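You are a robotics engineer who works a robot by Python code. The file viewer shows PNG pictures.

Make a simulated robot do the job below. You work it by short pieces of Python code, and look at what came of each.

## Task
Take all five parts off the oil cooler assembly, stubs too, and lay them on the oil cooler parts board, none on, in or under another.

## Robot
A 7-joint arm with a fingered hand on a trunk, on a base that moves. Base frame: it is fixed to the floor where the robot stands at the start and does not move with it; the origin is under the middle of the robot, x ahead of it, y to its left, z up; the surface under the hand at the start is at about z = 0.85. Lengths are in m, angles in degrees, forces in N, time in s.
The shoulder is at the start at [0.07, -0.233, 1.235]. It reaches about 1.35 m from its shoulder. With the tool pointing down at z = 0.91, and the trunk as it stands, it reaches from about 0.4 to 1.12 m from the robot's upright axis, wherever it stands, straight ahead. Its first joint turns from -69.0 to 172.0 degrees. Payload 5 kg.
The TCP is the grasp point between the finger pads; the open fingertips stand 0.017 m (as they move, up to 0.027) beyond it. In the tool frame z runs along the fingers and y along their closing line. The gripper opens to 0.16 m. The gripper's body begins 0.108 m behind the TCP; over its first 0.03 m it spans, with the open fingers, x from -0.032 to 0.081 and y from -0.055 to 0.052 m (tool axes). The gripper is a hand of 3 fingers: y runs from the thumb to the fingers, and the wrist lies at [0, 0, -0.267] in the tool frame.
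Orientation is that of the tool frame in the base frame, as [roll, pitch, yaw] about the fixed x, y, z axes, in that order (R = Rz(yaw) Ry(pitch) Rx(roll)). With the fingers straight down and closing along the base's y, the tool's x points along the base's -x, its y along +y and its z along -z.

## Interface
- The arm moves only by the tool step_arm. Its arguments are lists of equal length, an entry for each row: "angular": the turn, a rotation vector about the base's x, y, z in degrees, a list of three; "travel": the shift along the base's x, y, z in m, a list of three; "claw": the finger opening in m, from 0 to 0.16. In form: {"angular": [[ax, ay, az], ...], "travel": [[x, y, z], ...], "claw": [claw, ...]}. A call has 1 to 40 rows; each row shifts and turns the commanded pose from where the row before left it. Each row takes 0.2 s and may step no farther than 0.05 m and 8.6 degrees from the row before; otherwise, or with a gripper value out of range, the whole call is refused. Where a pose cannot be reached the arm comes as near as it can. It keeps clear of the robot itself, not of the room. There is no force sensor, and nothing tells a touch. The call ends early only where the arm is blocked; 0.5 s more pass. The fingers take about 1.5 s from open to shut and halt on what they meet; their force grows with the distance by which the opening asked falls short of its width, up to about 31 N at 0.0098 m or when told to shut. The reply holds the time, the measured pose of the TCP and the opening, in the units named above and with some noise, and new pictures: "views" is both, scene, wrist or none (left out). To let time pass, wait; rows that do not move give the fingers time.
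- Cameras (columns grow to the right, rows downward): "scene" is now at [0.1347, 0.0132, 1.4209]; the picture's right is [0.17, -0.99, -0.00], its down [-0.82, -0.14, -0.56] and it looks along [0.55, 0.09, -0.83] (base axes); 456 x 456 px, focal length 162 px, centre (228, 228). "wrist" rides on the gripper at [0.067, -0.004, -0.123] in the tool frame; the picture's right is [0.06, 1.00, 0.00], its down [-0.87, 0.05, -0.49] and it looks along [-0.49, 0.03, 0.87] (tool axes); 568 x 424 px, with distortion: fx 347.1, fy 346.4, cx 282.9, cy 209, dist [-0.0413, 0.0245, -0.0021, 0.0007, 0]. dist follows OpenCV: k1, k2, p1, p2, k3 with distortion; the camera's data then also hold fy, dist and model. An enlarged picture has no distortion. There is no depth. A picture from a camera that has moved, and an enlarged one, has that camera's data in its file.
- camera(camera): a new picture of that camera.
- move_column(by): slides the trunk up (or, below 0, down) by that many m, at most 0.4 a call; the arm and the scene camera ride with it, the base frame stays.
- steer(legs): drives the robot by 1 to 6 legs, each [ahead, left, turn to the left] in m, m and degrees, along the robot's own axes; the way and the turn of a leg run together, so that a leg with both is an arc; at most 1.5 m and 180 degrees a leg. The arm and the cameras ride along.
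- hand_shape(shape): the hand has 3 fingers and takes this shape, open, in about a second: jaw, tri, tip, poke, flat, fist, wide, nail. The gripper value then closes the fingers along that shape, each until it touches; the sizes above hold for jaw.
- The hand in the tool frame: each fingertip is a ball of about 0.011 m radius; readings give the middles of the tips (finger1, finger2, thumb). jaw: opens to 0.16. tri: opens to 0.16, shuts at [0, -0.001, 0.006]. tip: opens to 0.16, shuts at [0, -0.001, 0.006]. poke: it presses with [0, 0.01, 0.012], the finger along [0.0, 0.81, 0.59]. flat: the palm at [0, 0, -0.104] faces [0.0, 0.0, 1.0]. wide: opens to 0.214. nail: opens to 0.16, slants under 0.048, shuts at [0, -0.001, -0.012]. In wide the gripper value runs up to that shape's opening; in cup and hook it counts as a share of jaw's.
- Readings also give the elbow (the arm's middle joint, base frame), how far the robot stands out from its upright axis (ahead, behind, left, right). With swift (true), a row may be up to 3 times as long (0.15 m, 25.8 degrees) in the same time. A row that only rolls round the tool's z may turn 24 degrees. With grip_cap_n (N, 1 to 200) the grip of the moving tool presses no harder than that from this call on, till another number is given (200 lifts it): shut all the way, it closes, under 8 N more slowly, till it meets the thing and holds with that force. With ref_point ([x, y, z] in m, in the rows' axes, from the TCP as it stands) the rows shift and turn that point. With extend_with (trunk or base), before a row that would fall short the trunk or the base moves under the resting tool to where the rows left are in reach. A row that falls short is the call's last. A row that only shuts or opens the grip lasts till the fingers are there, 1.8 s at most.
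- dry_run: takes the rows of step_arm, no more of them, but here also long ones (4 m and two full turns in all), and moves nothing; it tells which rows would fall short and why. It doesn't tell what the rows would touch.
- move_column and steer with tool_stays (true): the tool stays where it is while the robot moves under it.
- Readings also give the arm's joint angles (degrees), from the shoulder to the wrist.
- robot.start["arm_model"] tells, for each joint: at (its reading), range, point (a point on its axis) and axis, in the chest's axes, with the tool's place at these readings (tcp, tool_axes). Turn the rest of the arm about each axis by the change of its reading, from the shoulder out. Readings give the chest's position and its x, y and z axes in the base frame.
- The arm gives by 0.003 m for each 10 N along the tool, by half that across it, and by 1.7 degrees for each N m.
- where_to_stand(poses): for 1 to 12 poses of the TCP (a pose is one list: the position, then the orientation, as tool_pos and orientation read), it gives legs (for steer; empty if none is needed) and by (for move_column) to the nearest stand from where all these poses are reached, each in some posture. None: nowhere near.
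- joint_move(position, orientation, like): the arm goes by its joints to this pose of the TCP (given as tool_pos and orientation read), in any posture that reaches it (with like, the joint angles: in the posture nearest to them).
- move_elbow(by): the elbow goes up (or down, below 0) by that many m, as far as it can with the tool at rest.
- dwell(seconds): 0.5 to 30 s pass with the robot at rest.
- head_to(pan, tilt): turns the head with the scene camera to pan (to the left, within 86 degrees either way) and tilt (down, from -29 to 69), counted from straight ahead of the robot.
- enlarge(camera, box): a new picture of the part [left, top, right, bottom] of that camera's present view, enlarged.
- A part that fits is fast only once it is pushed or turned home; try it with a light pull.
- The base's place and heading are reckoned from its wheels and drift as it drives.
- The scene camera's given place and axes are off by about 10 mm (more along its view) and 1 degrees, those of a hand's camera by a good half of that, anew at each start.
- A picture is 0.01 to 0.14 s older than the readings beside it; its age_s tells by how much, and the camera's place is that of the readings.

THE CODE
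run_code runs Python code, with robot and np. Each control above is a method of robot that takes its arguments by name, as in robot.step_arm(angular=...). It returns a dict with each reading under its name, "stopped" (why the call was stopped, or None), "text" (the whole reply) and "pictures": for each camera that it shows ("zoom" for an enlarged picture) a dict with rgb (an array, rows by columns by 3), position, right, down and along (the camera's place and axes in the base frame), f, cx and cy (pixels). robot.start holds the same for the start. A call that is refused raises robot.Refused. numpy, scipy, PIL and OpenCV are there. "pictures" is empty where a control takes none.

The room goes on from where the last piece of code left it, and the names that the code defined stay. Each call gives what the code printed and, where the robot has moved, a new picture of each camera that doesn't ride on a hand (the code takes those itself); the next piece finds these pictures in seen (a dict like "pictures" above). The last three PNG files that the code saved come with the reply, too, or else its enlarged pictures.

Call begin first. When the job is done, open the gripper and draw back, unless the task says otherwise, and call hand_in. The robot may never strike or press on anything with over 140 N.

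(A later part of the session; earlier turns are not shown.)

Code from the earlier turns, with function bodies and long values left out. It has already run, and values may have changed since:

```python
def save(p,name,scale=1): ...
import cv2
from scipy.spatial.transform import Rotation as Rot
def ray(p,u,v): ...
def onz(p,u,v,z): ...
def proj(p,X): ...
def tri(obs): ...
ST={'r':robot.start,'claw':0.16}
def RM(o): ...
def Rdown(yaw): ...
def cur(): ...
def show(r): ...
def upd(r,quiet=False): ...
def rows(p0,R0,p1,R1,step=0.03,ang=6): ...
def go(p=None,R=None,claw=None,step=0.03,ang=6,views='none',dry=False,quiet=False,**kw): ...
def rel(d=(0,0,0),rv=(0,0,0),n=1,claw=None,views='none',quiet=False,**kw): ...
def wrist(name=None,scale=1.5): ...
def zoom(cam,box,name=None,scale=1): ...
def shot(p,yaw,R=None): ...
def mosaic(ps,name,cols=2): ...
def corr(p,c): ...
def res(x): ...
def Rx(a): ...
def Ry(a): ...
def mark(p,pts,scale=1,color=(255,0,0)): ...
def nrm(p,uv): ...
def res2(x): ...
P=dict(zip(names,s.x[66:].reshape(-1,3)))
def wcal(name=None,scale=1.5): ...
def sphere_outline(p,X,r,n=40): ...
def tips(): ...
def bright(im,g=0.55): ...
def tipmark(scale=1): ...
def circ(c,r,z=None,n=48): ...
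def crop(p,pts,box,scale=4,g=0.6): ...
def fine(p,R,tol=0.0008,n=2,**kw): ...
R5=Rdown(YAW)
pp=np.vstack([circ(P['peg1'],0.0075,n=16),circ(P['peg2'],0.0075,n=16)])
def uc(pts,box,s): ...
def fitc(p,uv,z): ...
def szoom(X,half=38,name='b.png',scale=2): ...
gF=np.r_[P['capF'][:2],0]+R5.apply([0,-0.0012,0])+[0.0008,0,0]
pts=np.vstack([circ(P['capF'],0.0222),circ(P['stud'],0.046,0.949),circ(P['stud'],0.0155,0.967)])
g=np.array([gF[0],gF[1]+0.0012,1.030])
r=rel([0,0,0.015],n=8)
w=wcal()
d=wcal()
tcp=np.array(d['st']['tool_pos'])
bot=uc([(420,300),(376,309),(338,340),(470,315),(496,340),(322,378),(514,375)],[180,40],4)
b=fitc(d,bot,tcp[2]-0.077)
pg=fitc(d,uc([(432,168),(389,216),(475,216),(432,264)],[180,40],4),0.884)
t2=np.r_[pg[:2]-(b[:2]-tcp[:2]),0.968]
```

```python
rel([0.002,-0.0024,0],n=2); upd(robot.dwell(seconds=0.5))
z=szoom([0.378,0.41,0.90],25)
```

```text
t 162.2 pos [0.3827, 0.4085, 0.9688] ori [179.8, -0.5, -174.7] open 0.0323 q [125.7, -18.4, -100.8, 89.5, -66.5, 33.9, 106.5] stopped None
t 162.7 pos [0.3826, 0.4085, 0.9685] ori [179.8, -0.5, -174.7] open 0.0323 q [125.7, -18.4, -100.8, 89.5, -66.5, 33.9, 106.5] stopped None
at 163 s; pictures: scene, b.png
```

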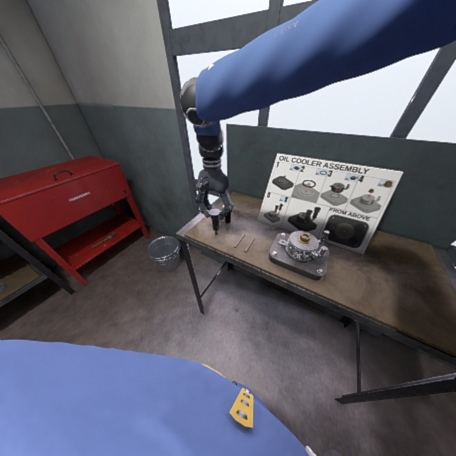

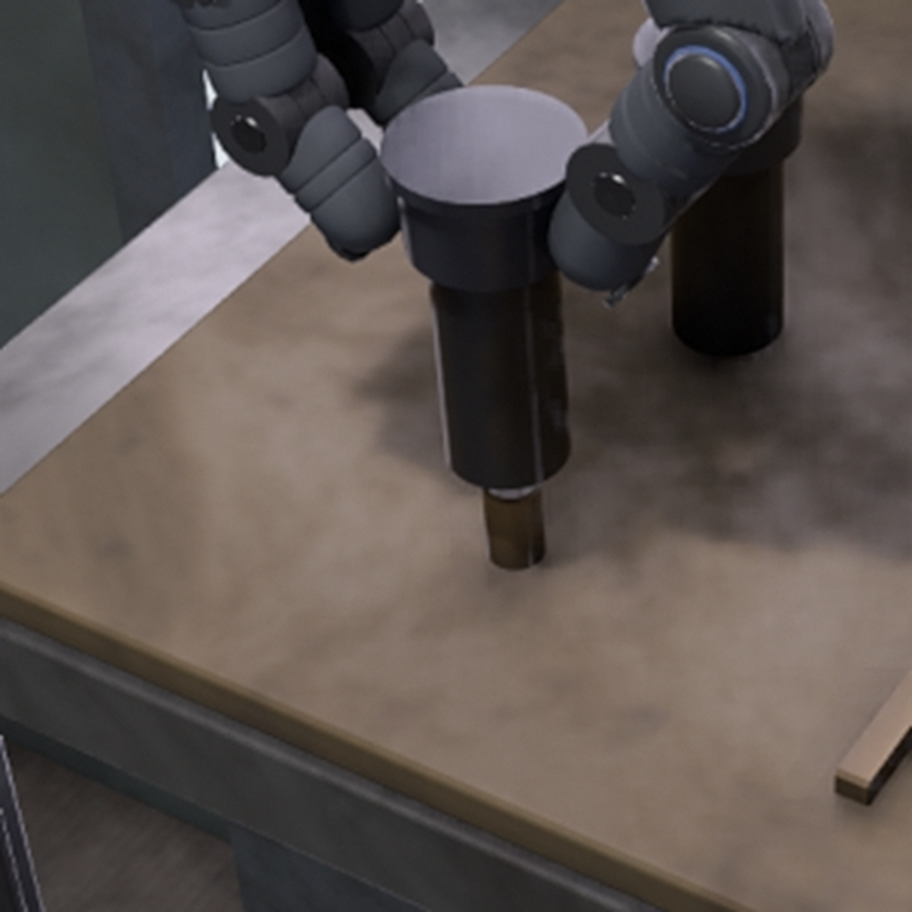

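```python
rel([0,0,-0.014],n=8)
z=szoom([0.378,0.41,0.90],25)
w=wcal(); save(crop(w,pp,[180,40,400,280],4),'a.png')
```

```text
t 164.6 pos [0.381, 0.4077, 0.9533] ori [179.8, -0.5, -174.7] open 0.0323 q [124.6, -18.5, -101.3, 90.0, -66.2, 32.7, 106.9] stopped None
at 165 s; pictures: scene, b.png, a.png
```

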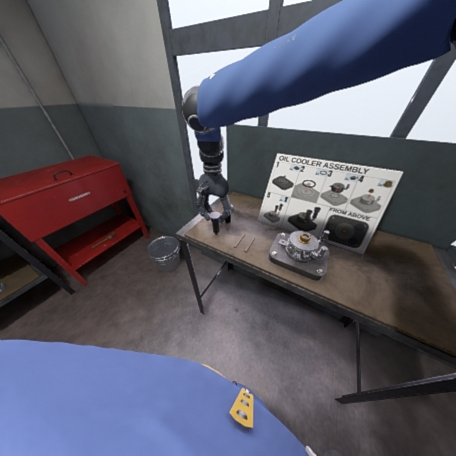

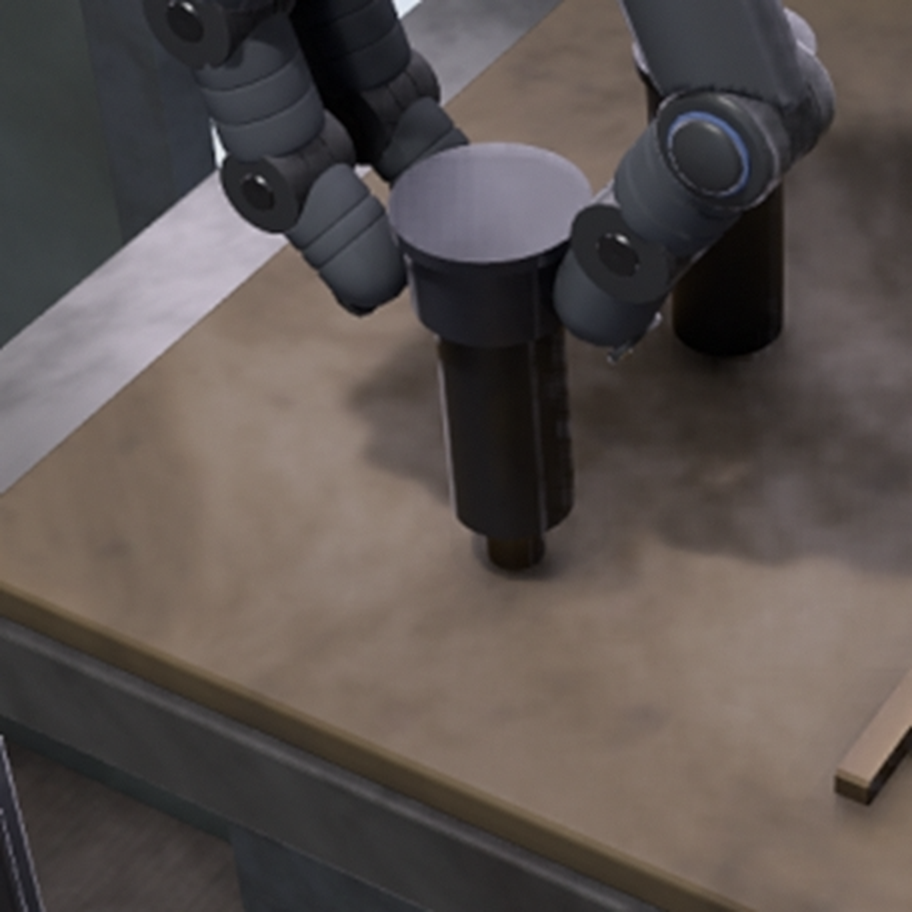

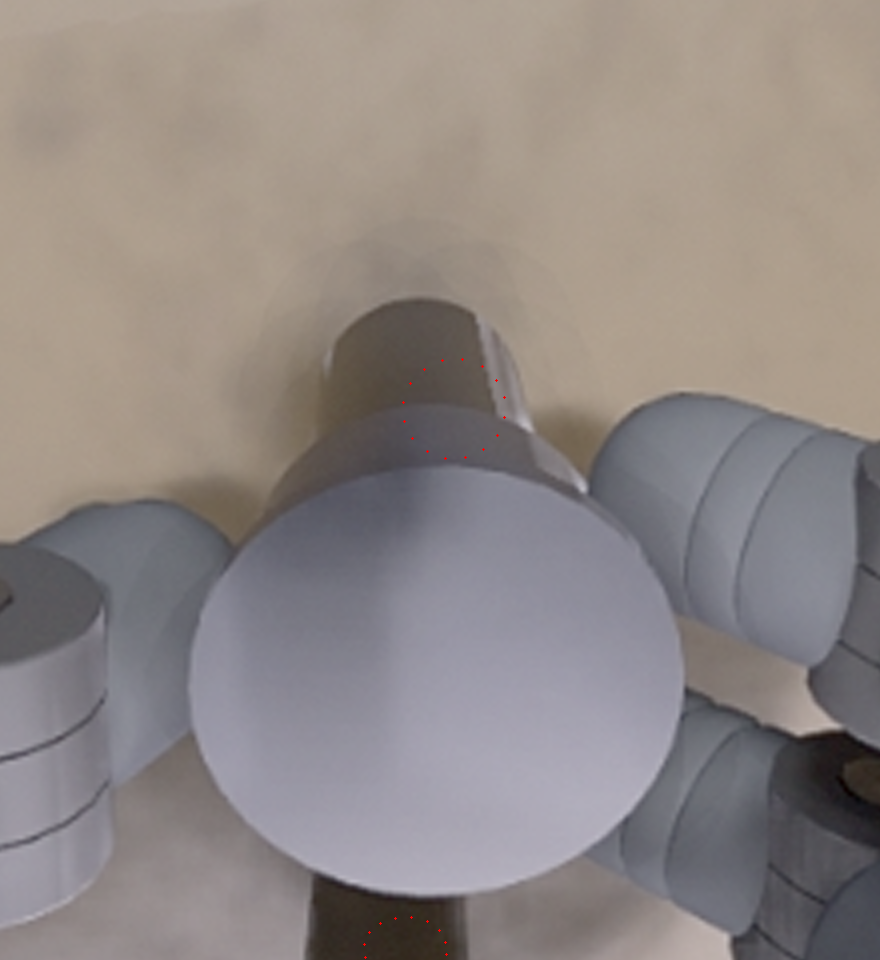

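```python
rel([0,0,-0.0145],n=7)
rel(claw=0.07); upd(robot.dwell(seconds=0.5))
rel([0,0,0.08],n=5)
z=szoom([0.42,0.41,0.90],35,'a.png',1.5)
go([0.42,0.30,1.07],R5,step=0.025)
# track the commanded pose, so that reading noise is not chased
CMD={'p':None,'R':None,'e':[]}
CMD['p'],CMD['R']=cur()
def mv(p=None,R=None,claw=None,step=0.025,ang=6,quiet=False,log=True,**kw):
    p0,R0=CMD['p'],CMD['R']
    p=p0 if p is None else np.array(p,float); R=R0 if R is None else R
    A,T=rows(p0,R0,p,R,step,ang); c=ST['claw'] if claw is None else claw; ST['claw']=c
    for i in range(0,len(A),40):
        r=robot.step_arm(angular=A[i:i+40],travel=T[i:i+40],claw=[c]*len(A[i:i+40]),views='none',**kw); upd(r,True)
        if r['stopped']:
            print('STOPPED',r['text']); CMD['p'],CMD['R']=cur(); CMD['e']=[]; return r
    CMD['p'],CMD['R']=p,R
    pm,Rm=cur(); e=np.r_[pm-p,(Rm*R.inv()).as_rotvec(degrees=True)]
    if log: CMD['e'].append(e)
    if not quiet: print('t',r['clock'],'cmd',p,'err mm',np.round(e[:3]*1000,1),'deg',np.round(e[3:],2),'open',r['opening'],'q',r['joint angles'])
    return r
def rebias():
    e=np.mean(CMD['e'],0); CMD['p']=CMD['p']+e[:3]; CMD['R']=Rot.from_rotvec(e[3:],degrees=True)*CMD['R']; CMD['e']=[]; print('bias',e)
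S=P['stud'].copy()
mv([S[0]-0.03,S[1],1.06],R5)
upd(robot.head_to(pan=7,tilt=35),True)
E=[]
for p,y in [([S[0]-0.03,S[1],1.04],5),([S[0],S[1]-0.02,1.04],90),([S[0]+0.02,S[1],1.04],180),([S[0],S[1]+0.02,1.04],260)]:
    mv(p,Rdown(y),ang=8); upd(robot.dwell(seconds=0.5),True); E.append(wcal())
pts=np.vstack([circ(S,0.046,0.949),circ(S,0.0155,0.967,24)])
mosaic([crop(e,pts,[130,0,440,300],2) for e in E],'b.png')
```

```text
t 166.3 pos [0.382, 0.4066, 0.9383] ori [179.9, -0.5, -174.7] open 0.0323 q [123.5, -18.8, -101.9, 90.1, -65.8, 31.5, 107.2] stopped None
t 167.7 pos [0.382, 0.4066, 0.9388] ori [179.8, -0.5, -174.7] open 0.0693 q [123.5, -18.8, -101.8, 90.1, -65.8, 31.5, 107.2] stopped None
t 168.2 pos [0.382, 0.4066, 0.9388] ori [179.8, -0.5, -174.7] open 0.0693 q [123.5, -18.8, -101.8, 90.1, -65.8, 31.5, 107.2] stopped None
t 169.8 pos [0.3826, 0.408, 1.0192] ori [179.8, -0.5, -174.7] open 0.0694 q [129.4, -17.7, -99.3, 87.8, -68.0, 38.2, 104.7] stopped None
t 171.6 pos [0.4196, 0.2972, 1.0704] ori [-179.9, -0.1, -174.6] open 0.0694 q [131.8, -6.4, -99.5, 95.8, -70.2, 39.6, 100.4] stopped None
t 173.9 cmd [0.4294 0.0859 1.06  ] err mm [0.7 0.9 0.4] deg [ 0.13 -0.29  0.  ] open 0.0695 q [131.9, 14.4, -102.0, 115.6, -70.5, 35.3, 97.7]
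t 176.5 cmd [0.4294 0.0859 1.04  ] err mm [-0.2  2.4 -1.5] deg [ 0.03 -0.3   0.1 ] open 0.0695 q [130.8, 14.1, -103.0, 116.5, -69.2, 33.5, 99.1]
t 179.7 cmd [0.4594 0.0659 1.04  ] err mm [ 0.9  3.3 -1.1] deg [ 0.7 -0.2  0.5] open 0.0695 q [136.0, 14.3, -112.0, 115.0, -61.3, 35.8, 11.0]
t 182.9 cmd [0.4794 0.0859 1.04  ] err mm [1.  1.8 1. ] deg [-0.1  0.7  0.1] open 0.0695 q [142.1, 8.5, -121.5, 111.4, -50.0, 40.6, -77.3]
t 186.1 cmd [0.4594 0.1059 1.04  ] err mm [-1.3  1.5 -0.5] deg [-0.46  0.28  0.2 ] open 0.0695 q [149.2, 3.0, -128.5, 113.2, -36.2, 42.7, -150.0]
at 187 s; pictures: scene, a.png, b.png
```

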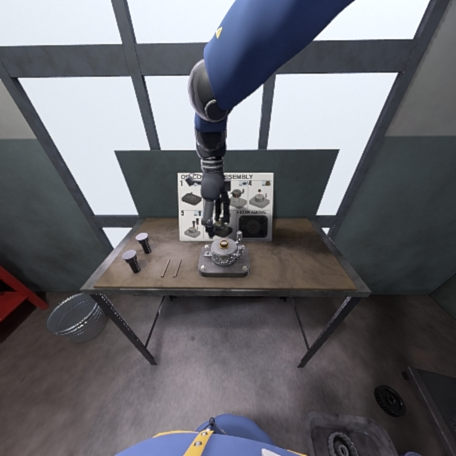

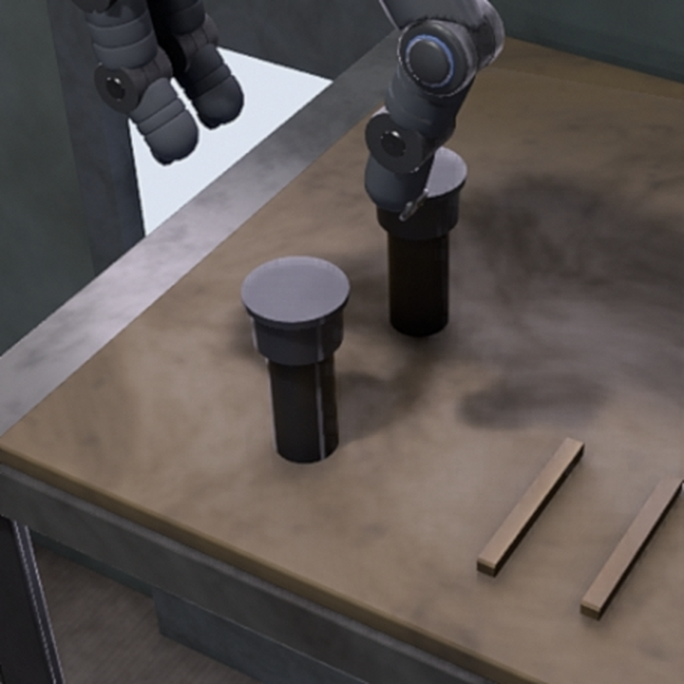

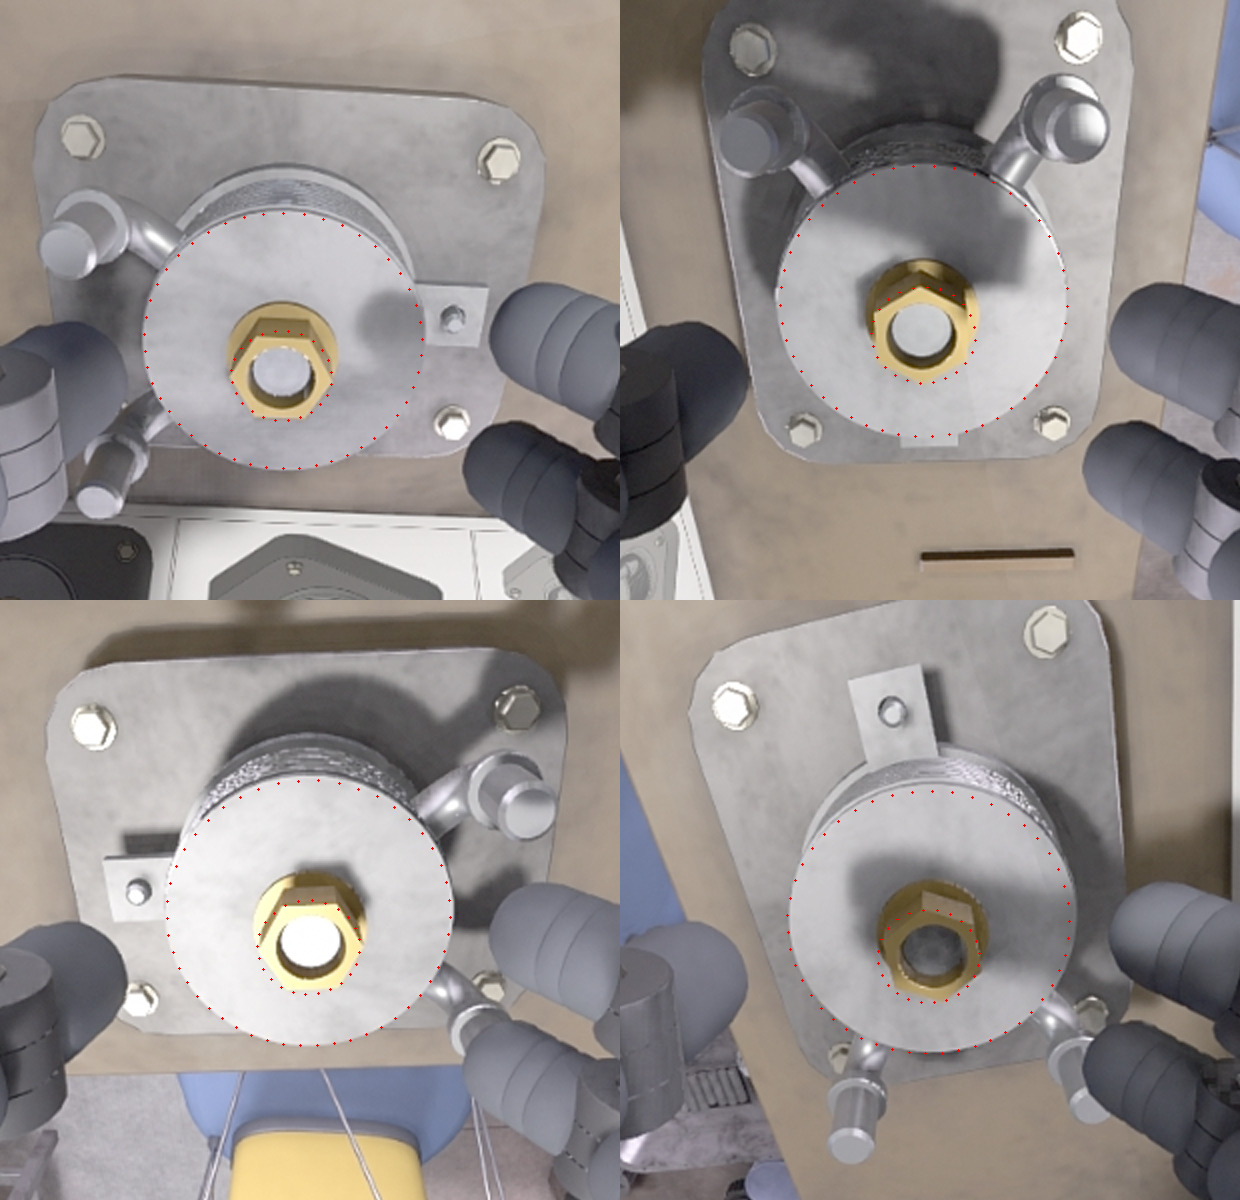

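```python
# nipple tops
def uc2(u,v): return ((u+0.5)/2-0.5+130,(v+0.5)/2-0.5)
print('nipN',tri([(E[0],*uc2(66,252)),(E[1],*uc2(1081-620,131)),(E[3],*uc2(851-620,1145-600))]))
print('nipF',tri([(E[0],*uc2(100,499)),(E[1],*uc2(750-620,143)),(E[2],*uc2(528,814-600))]))
print('nut top',tri([(E[0],*uc2(281,376)),(E[1],*uc2(922-620,335)),(E[2],*uc2(310,947-600)),(E[3],*uc2(930-620,958-600))]))
rebias()
def nutpose(yaw,z,o=0.001):
    R=Rdown(yaw); return np.r_[S[:2],z]+R.apply([0,-o,0]),R
mv(*nutpose(180,1.03),claw=0.045,ang=8)
mv(*nutpose(95,1.02),ang=8)
mv(*nutpose(95,0.99),step=0.008); upd(robot.dwell(seconds=0.5),True); print(ST['r']['fingertips'])
w=wcal(); save(crop(w,pts,[110,20,460,320],3),'a.png')
z=szoom([0.46,0.08,0.97],28,'b.png',2)
```

```text
nipN (array([0.4256, 0.0242, 0.9779]), [array([ 0.9, -0.2]), array([-1.9, -0.6]), array([-1.2,  0.7])])
nipF (array([0.5059, 0.0325, 0.9785]), [array([-1. , -0.4]), array([-1. ,  0.2]), array([-1.1,  0.4])])
nut top (array([0.4597, 0.0856, 0.9663]), [array([-0.3,  0.3]), array([ 0.1, -0.2]), array([-0.3, -0. ]), array([-0.3, -0.1])])
bias [ 0.0002  0.002  -0.0003  0.0593  0.0396  0.1798]
t 189.2 cmd [0.4594 0.0869 1.03  ] err mm [ 1.7  0.  -0.2] deg [ 0.3  0.5 -0.2] open 0.0443 q [141.8, 9.1, -120.5, 114.3, -49.4, 38.8, -74.5]
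t 191.8 cmd [0.4604 0.086  1.02  ] err mm [-0.2  1.5 -1.5] deg [ 0.28  0.22 -0.2 ] open 0.0443 q [134.9, 12.0, -112.8, 114.1, -59.8, 35.0, 8.0]
t 192.9 cmd [0.4604 0.086  0.99  ] err mm [-0.2  0.   0. ] deg [0.28 0.23 0.  ] open 0.0443 q [132.7, 11.7, -113.4, 115.0, -59.2, 32.1, 8.6]
[[0.0147, 0.0322, 0.0066], [-0.015, 0.0327, 0.0058], [0.0001, -0.0336, 0.0048]]
at 193 s; pictures: scene, a.png, b.png
```

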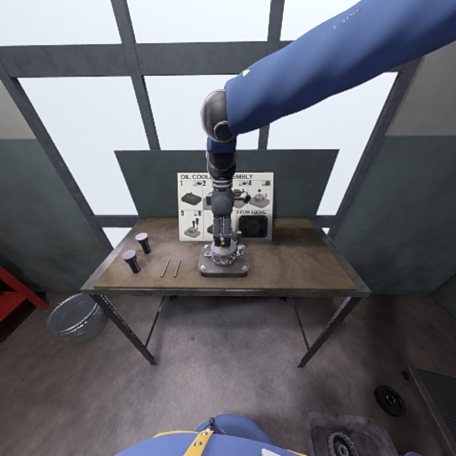

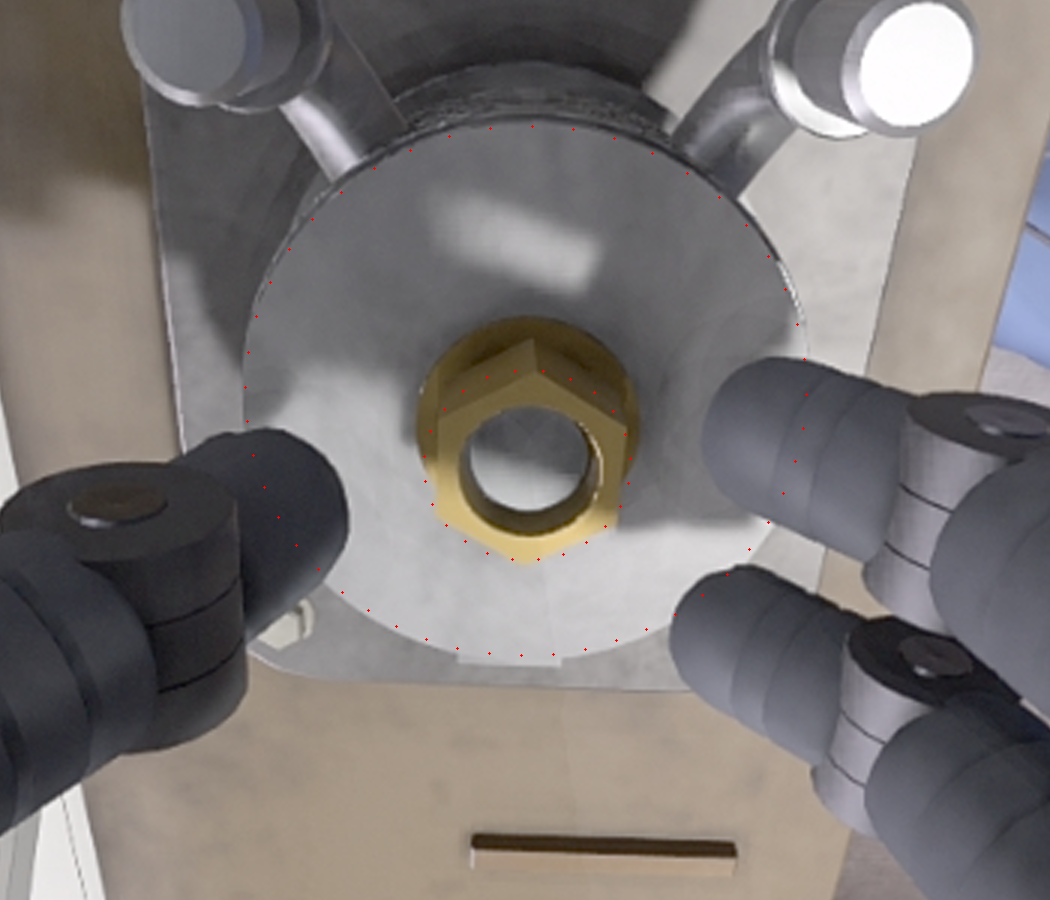

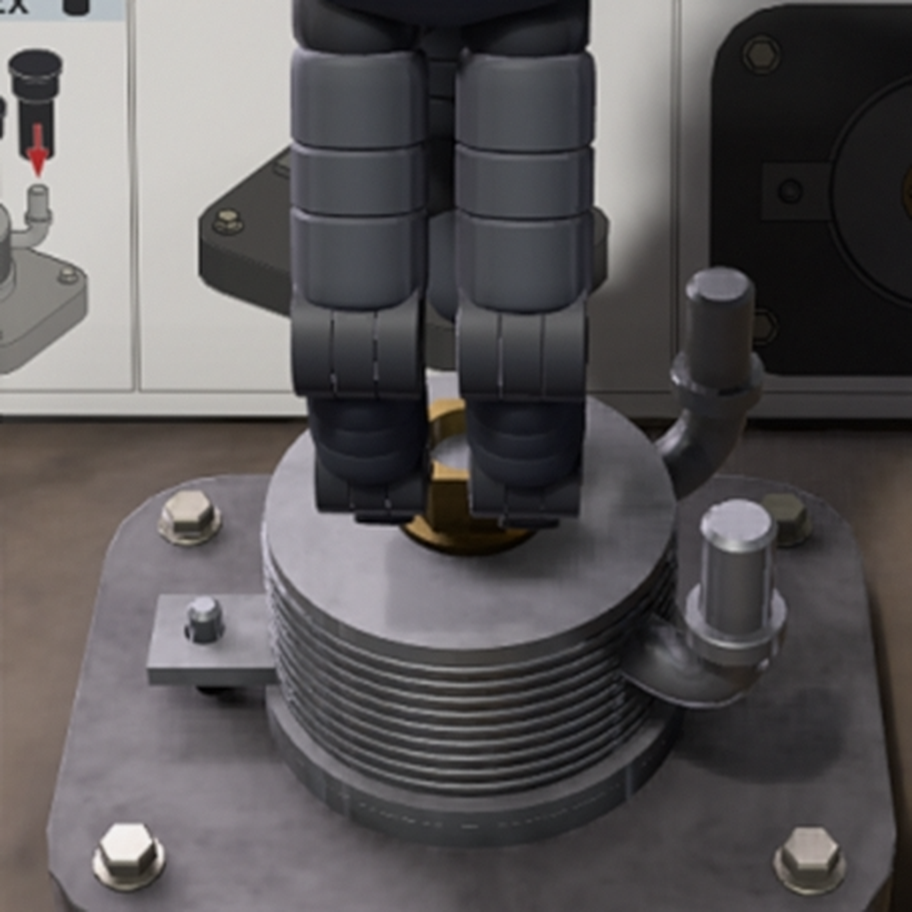

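```python
S[:2]=[0.4596,0.0857]
mv(*nutpose(95,0.968),step=0.005)
mv(claw=0.036); mv(claw=0.0,log=False); upd(robot.dwell(seconds=0.5)); print(ST['r']['fingertips'])
w=wcal(); save(crop(w,pts,[110,20,460,320],3),'a.png')
z=szoom([0.46,0.08,0.97],28,'b.png',2)
```

```text
t 194.7 cmd [0.4606 0.0858 0.968 ] err mm [0.9 0.3 0.5] deg [ 0.17  0.32 -0.2 ] open 0.0443 q [131.3, 11.3, -114.3, 115.6, -58.3, 30.0, 9.3]
t 195.8 cmd [0.4606 0.0858 0.968 ] err mm [0.7 0.3 0.8] deg [0.28 0.23 0.  ] open 0.0346 q [131.3, 11.3, -114.3, 115.7, -58.3, 30.0, 9.3]
t 196.9 cmd [0.4606 0.0858 0.968 ] err mm [1.1 0.4 0.7] deg [ 0.28  0.22 -0.2 ] open 0.0163 q [131.3, 11.3, -114.3, 115.6, -58.3, 30.0, 9.3]
t 197.4 pos [0.4618, 0.0861, 0.9685] ori [179.7, 0.4, -85.2] open 0.0164 q [131.2, 11.4, -114.3, 115.6, -58.3, 30.1, 9.2] stopped None
[[0.0151, 0.0208, 0.0058], [-0.0155, 0.0193, 0.0072], [0.0002, -0.0198, 0.005]]
at 197 s; pictures: scene, a.png, b.png
```

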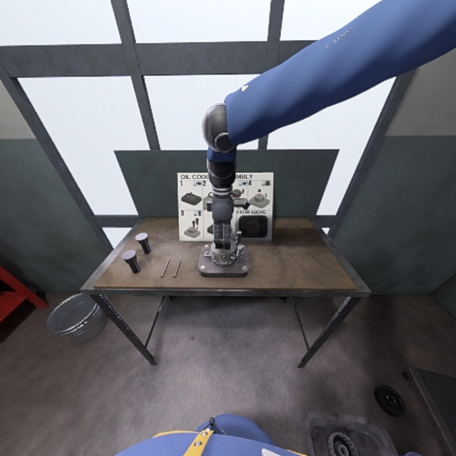

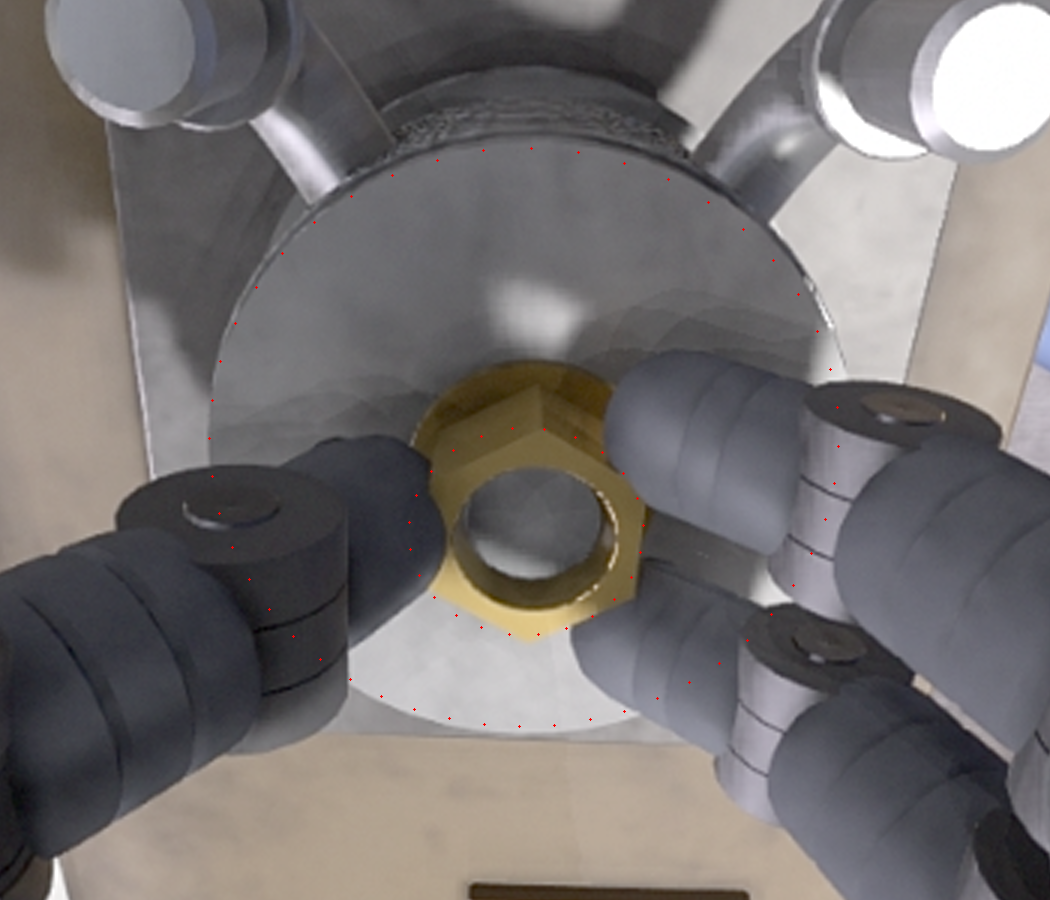

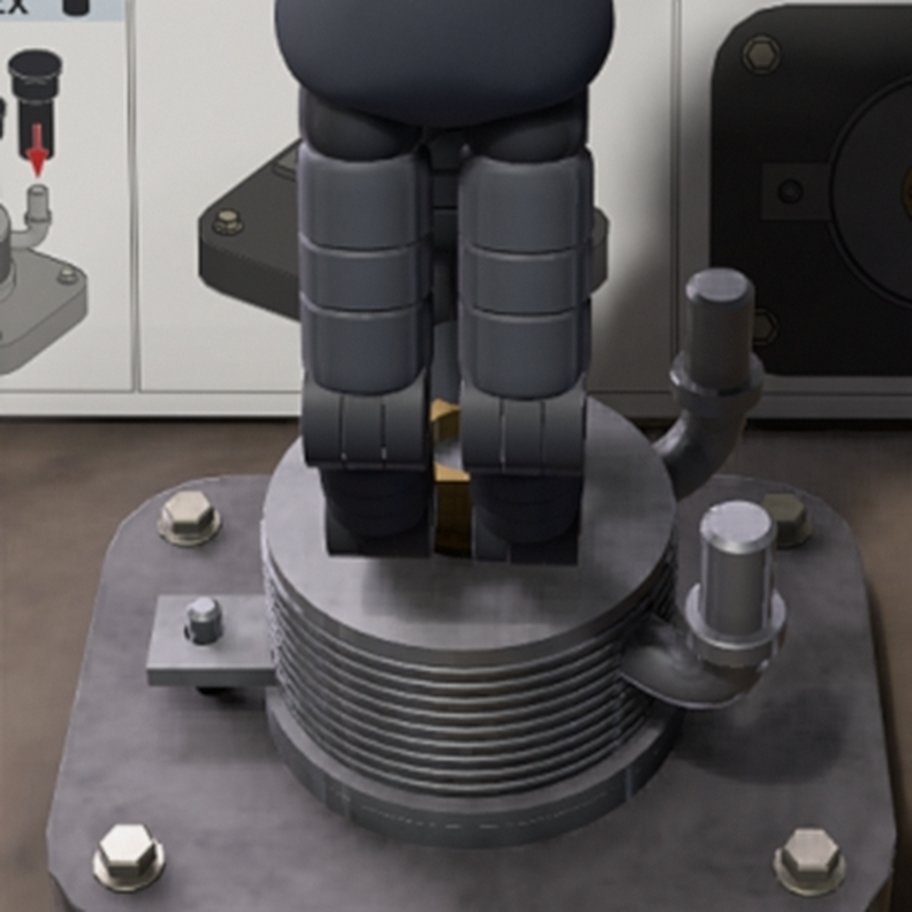

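```python
def turn(y0,y1,z0,z1,ang=6,o=0.001,quiet=False):
    n=int(np.ceil(abs(y1-y0)/ang)); A=[];T=[]; p0,R0=CMD['p'],CMD['R']
    for i in range(1,n+1):
        p,R=nutpose(y0+(y1-y0)*i/n,z0+(z1-z0)*i/n,o)
        A.append([float(x) for x in (R*R0.inv()).as_rotvec(degrees=True)]);T.append([float(x) for x in p-p0]);p0,R0=p,R
    for i in range(0,n,40):
        r=robot.step_arm(angular=A[i:i+40],travel=T[i:i+40],claw=[ST['claw']]*len(A[i:i+40]),views='none'); upd(r,True)
        if r['stopped']:
            print('STOPPED',r['text']); CMD['p'],CMD['R']=cur(); return r
    CMD['p'],CMD['R']=p0,R0; pm,Rm=cur()
    if not quiet: print('t',r['clock'],'yaw',y1,'err mm',np.round((pm-p0)*1000,1),'deg',np.round((Rm*R0.inv()).as_rotvec(degrees=True),2),'open',r['opening'],'q',r['joint angles'])
    return r
turn(95,125,0.968,0.9682,ang=3)
w=wcal(); save(crop(w,pts,[110,20,460,320],3),'a.png')
z=szoom([0.46,0.08,0.97],28,'b.png',2)
```

```text
t 199.8 yaw 125 err mm [ 0.9 -0.1 -0.8] deg [ 0.6   0.54 -0.2 ] open 0.0163 q [133.1, 10.5, -116.8, 115.8, -54.8, 30.9, -19.9]
at 200 s; pictures: scene, a.png, b.png
```

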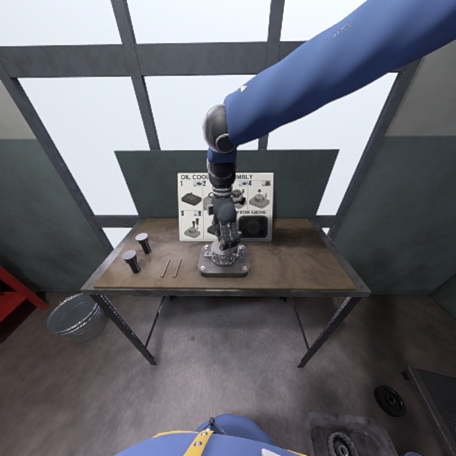

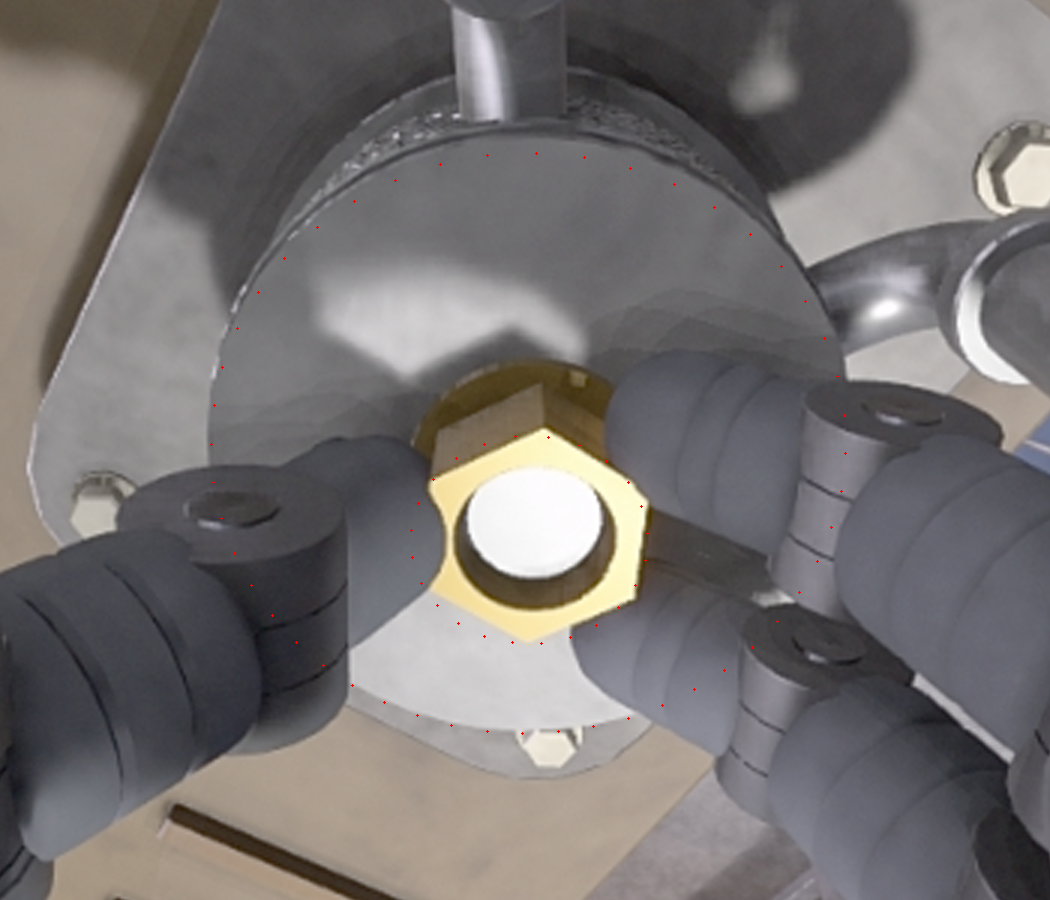

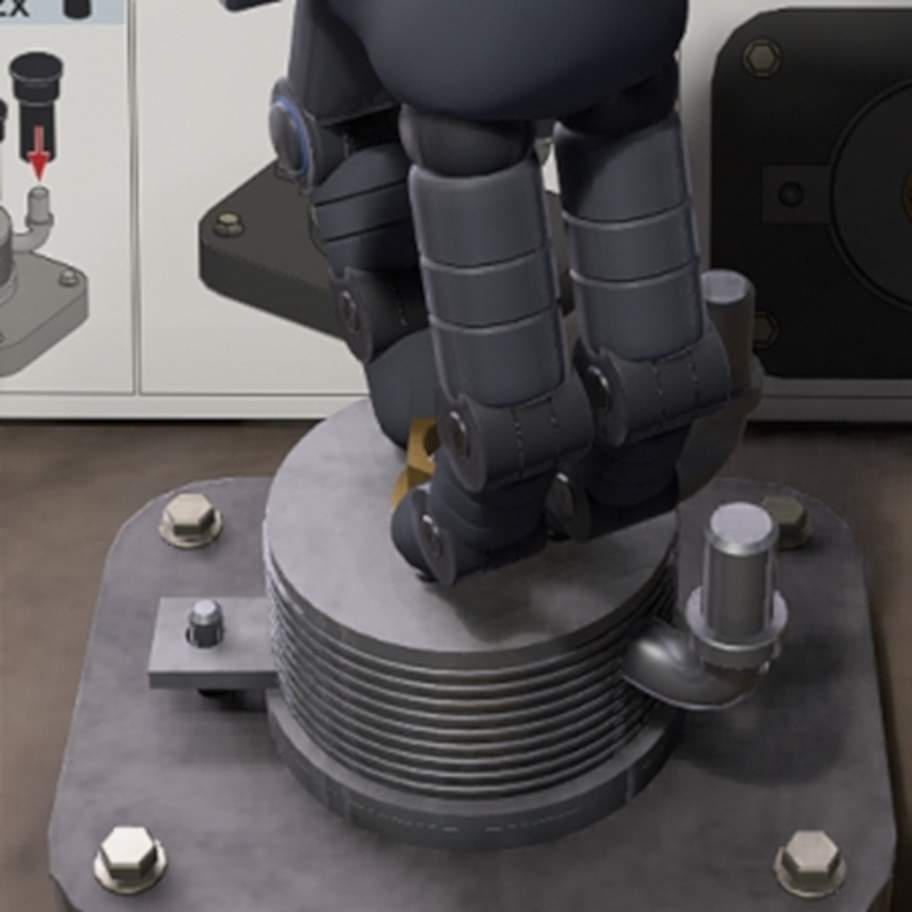

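```python
turn(125,150,0.9682,0.9684,ang=3)
w=wcal(); save(crop(w,pts,[110,20,568,320],2),'a.png')
turn(150,185,0.9684,0.9688,ang=4)
w=wcal(); save(crop(w,pts,[110,20,568,320],2),'c.png')
z=szoom([0.46,0.08,0.97],28,'b.png',2)
```

```text
t 201.8 yaw 150 err mm [-0.5  1.  -0.8] deg [-0.05  0.72 -0.1 ] open 0.0166 q [135.1, 9.2, -119.1, 115.8, -52.1, 32.0, -44.2]
t 204.0 yaw 185 err mm [-1.4  0.7 -1.3] deg [-0.67  0.74  0.1 ] open 0.0167 q [138.0, 7.4, -122.6, 115.9, -47.5, 33.5, -78.2]
at 204 s; pictures: scene, a.png, c.png, b.png
```

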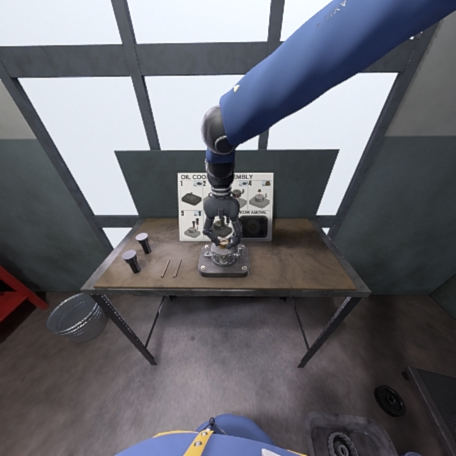

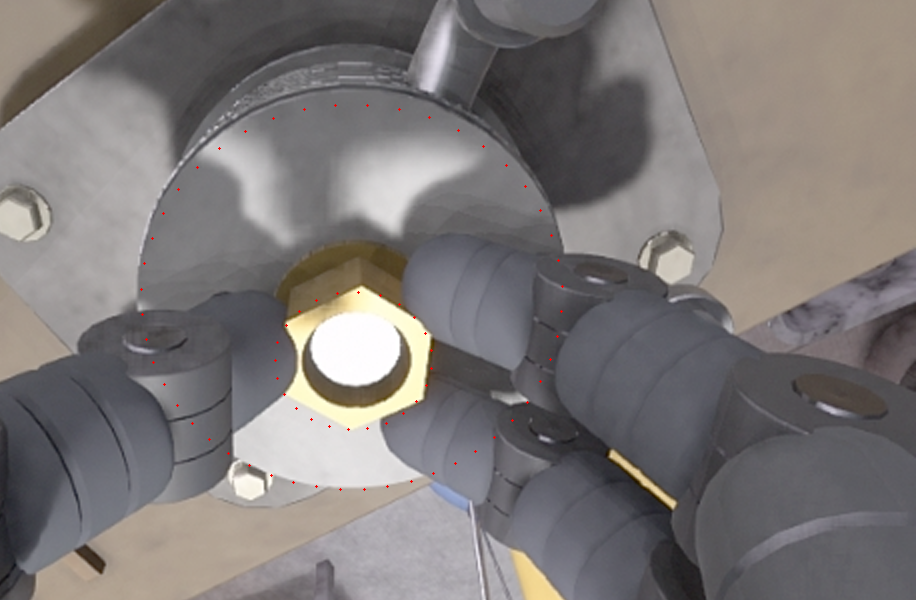

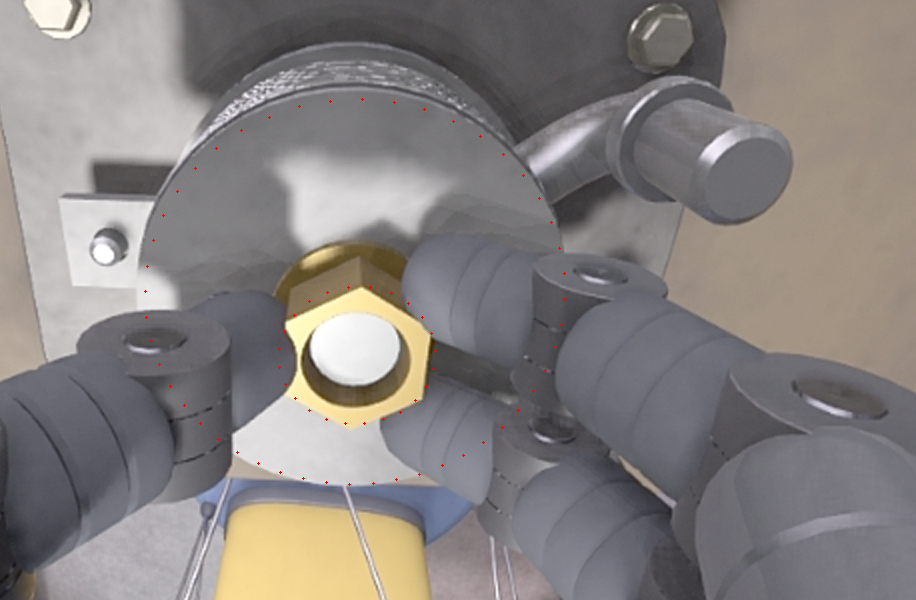

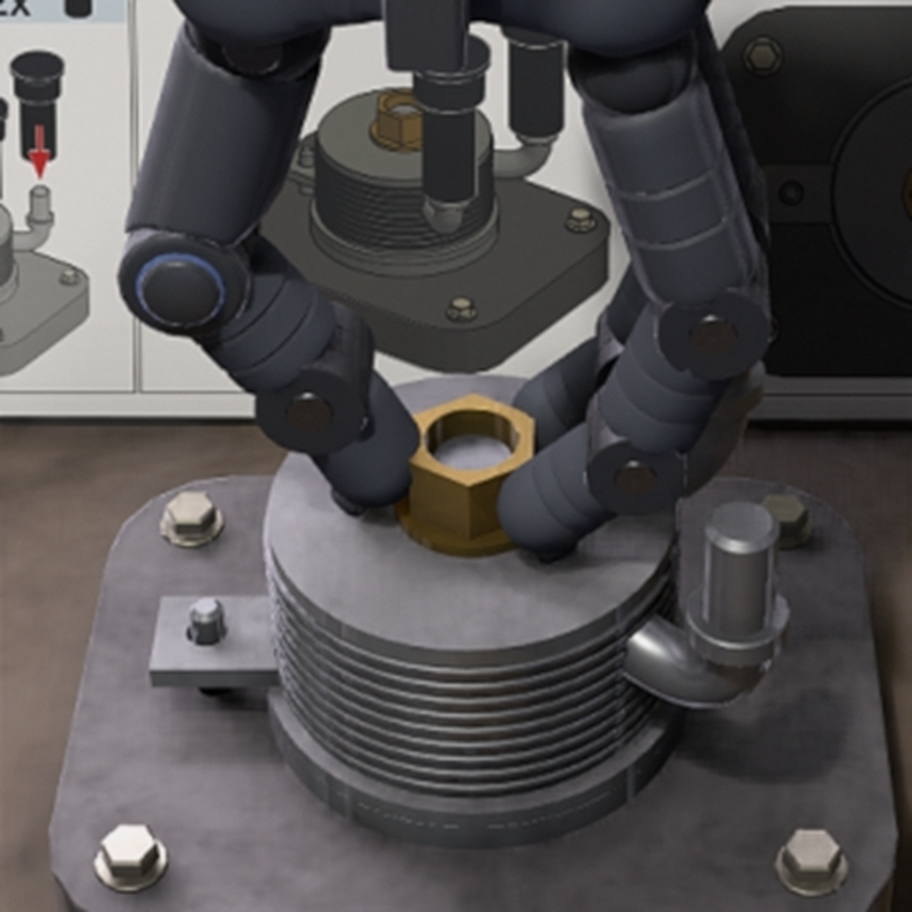

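```python
turn(185,275,0.9688,0.9695,ang=6)
w=wcal(); save(crop(w,pts,[110,20,460,320],2),'a.png')
mv(claw=0.04,log=False); mv(*nutpose(275,1.005),step=0.012,log=False)
turn(275,185,1.005,1.005,ang=8.4)
z=szoom([0.46,0.08,0.97],28,'b.png',2); Z=[z]
```

```text
t 207.3 yaw 275 err mm [-1.3 -1.7 -1.7] deg [-0.46 -0.44 -0.2 ] open 0.0167 q [145.2, 2.9, -131.1, 117.4, -34.8, 34.4, -163.9]
t 208.4 cmd [0.4586 0.0856 0.9695] err mm [ 2.   0.3 -1.9] deg [-0.52  0.16 -0.1 ] open 0.0419 q [145.0, 2.9, -131.2, 117.0, -34.7, 35.0, -164.2]
t 209.5 cmd [0.4586 0.0856 1.005 ] err mm [ 0.4 -1.4 -1.7] deg [-0.52  0.16 -0.1 ] open 0.0409 q [147.7, 3.6, -130.6, 116.2, -35.0, 38.6, -164.7]
t 212.2 yaw 185 err mm [ 1.3 -2.1 -2. ] deg [0.23 0.82 0.1 ] open 0.0409 q [140.2, 8.7, -121.5, 115.2, -48.3, 36.5, -79.1]
at 212 s; pictures: scene, a.png, b.png
```

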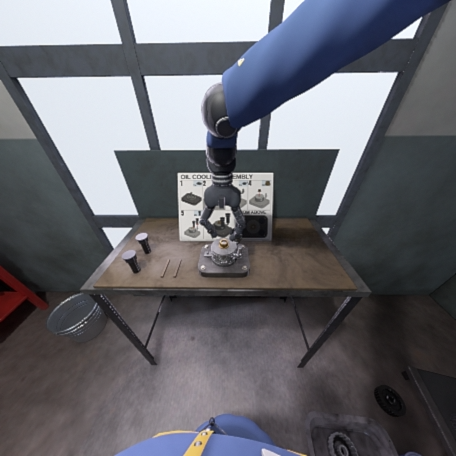

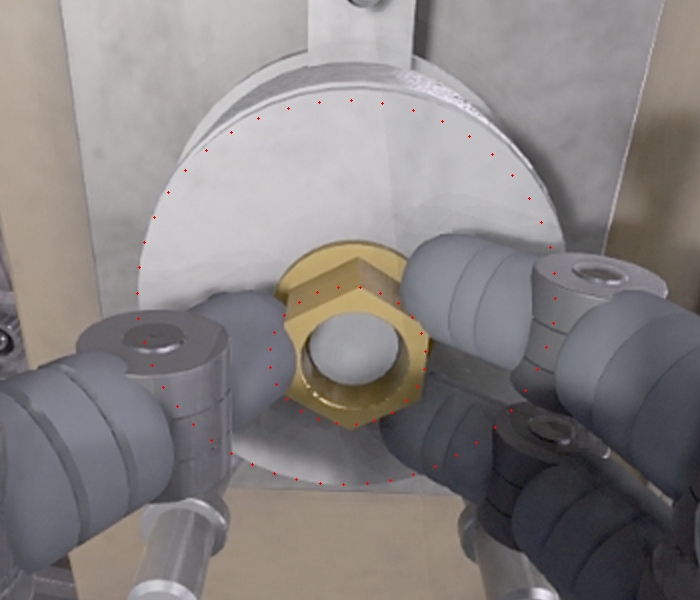

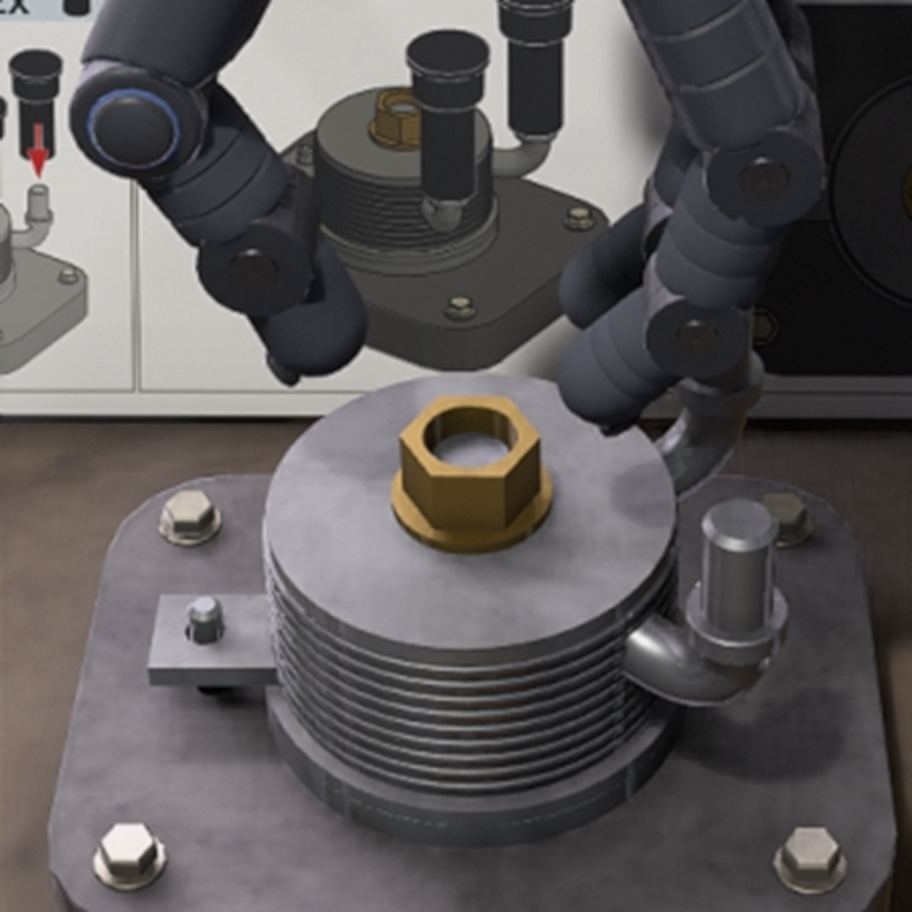

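```python
def gray(p): return cv2.cvtColor(np.asarray(p['rgb']).astype(np.uint8),cv2.COLOR_RGB2GRAY).astype(np.float32)
def gold(p):
    a=np.asarray(p['rgb']).astype(np.float32); return np.clip((a[...,0]-a[...,2])/(a[...,0]+10),0,0.5)
def match(T,I,box,m=(8,40)):
    l,t,r,b=box; res=cv2.matchTemplate(I[t-m[1]:b+10,l-m[0]:r+m[0]],T[t:b,l:r],cv2.TM_CCOEFF_NORMED)
    _,s,_,(x,y)=cv2.minMaxLoc(res); dy=0
    if 0<y<res.shape[0]-1:
        a,c,e=res[y-1,x],res[y,x],res[y+1,x]; dy=0.5*(a-e)/(a-2*c+e)
    return x-m[0],y+dy-m[1],s
def rise(z):
    n=match(gold(Z[0]),gold(z),(190,190,282,282)); c=match(gray(Z[0]),gray(z),(65,285,200,400),(8,10))
    return -(n[1]-c[1])/1.85, n, c
H={'h':0.0008,'n':1}
def stroke(pitch=0.0015):
    z0=0.9675+H['h']
    turn(185,95,1.005+H['h'],1.0+H['h'],ang=8.4,quiet=True)
    mv(*nutpose(95,z0),step=0.008,quiet=True,log=False)
    r=mv(claw=0.0,quiet=True,log=False); o0=r['opening']
    if not 0.012<o0<0.022: print('odd grip',o0); return False
    r=turn(95,275,z0,z0+pitch/2+0.0005,ang=7.5)
    if r['stopped']: return False
    mv(claw=0.04,quiet=True,log=False); mv(*nutpose(275,1.005+H['h']),step=0.012,quiet=True,log=False)
    turn(275,185,1.005+H['h'],1.005+H['h'],ang=8.4,quiet=True)
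    z=szoom([0.46,0.08,0.97],28,None); Z.append(z); h,n,c=rise(z); H['n']+=1
    print('stroke',H['n'],'grip',o0,'rise mm',round(h+0.8,2),np.round(n,2),np.round(c,2))
    H['h']=0.0008+h/1000; return n[2]>0.85
import time; t0=time.time()
for i in range(3):
    if not stroke(): break
print(time.time()-t0)
mosaic([{'rgb':np.asarray(z['rgb'])[130:430,100:420]} for z in Z[-4:]],'a.png',4)
```

```text
odd grip 0.0284
6.9043896198272705
at 217 s; pictures: scene, a.png
```

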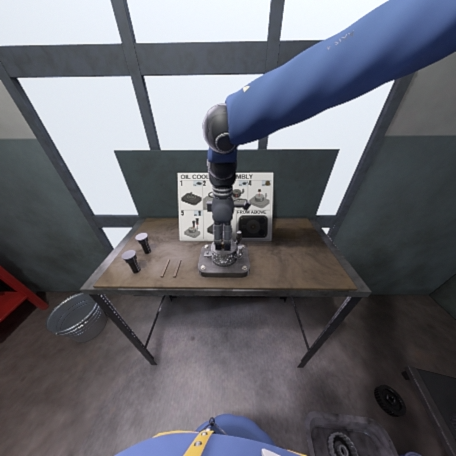

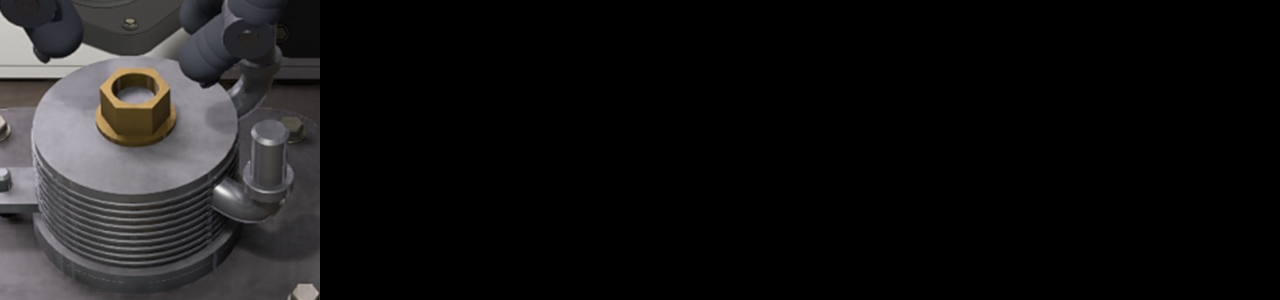

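```python
r=upd(robot.dwell(seconds=0.5)); print(r['fingertips'],CMD['p'])
w=wcal(); save(crop(w,pts,[110,20,460,320],3),'a.png')
z=szoom([0.46,0.08,0.97],28,'b.png',2)
```

```text
t 217.2 pos [0.4597, 0.0852, 0.9676] ori [-180.0, 0.6, -85.0] open 0.0193 q [130.7, 11.8, -113.5, 116.0, -58.9, 29.2, 9.2] stopped None
[[0.0144, 0.0219, 0.0058], [-0.0146, 0.0191, 0.007], [-0.0007, -0.0227, 0.0045]] [0.4606 0.0858 0.9683]
at 217 s; pictures: scene, a.png, b.png
```

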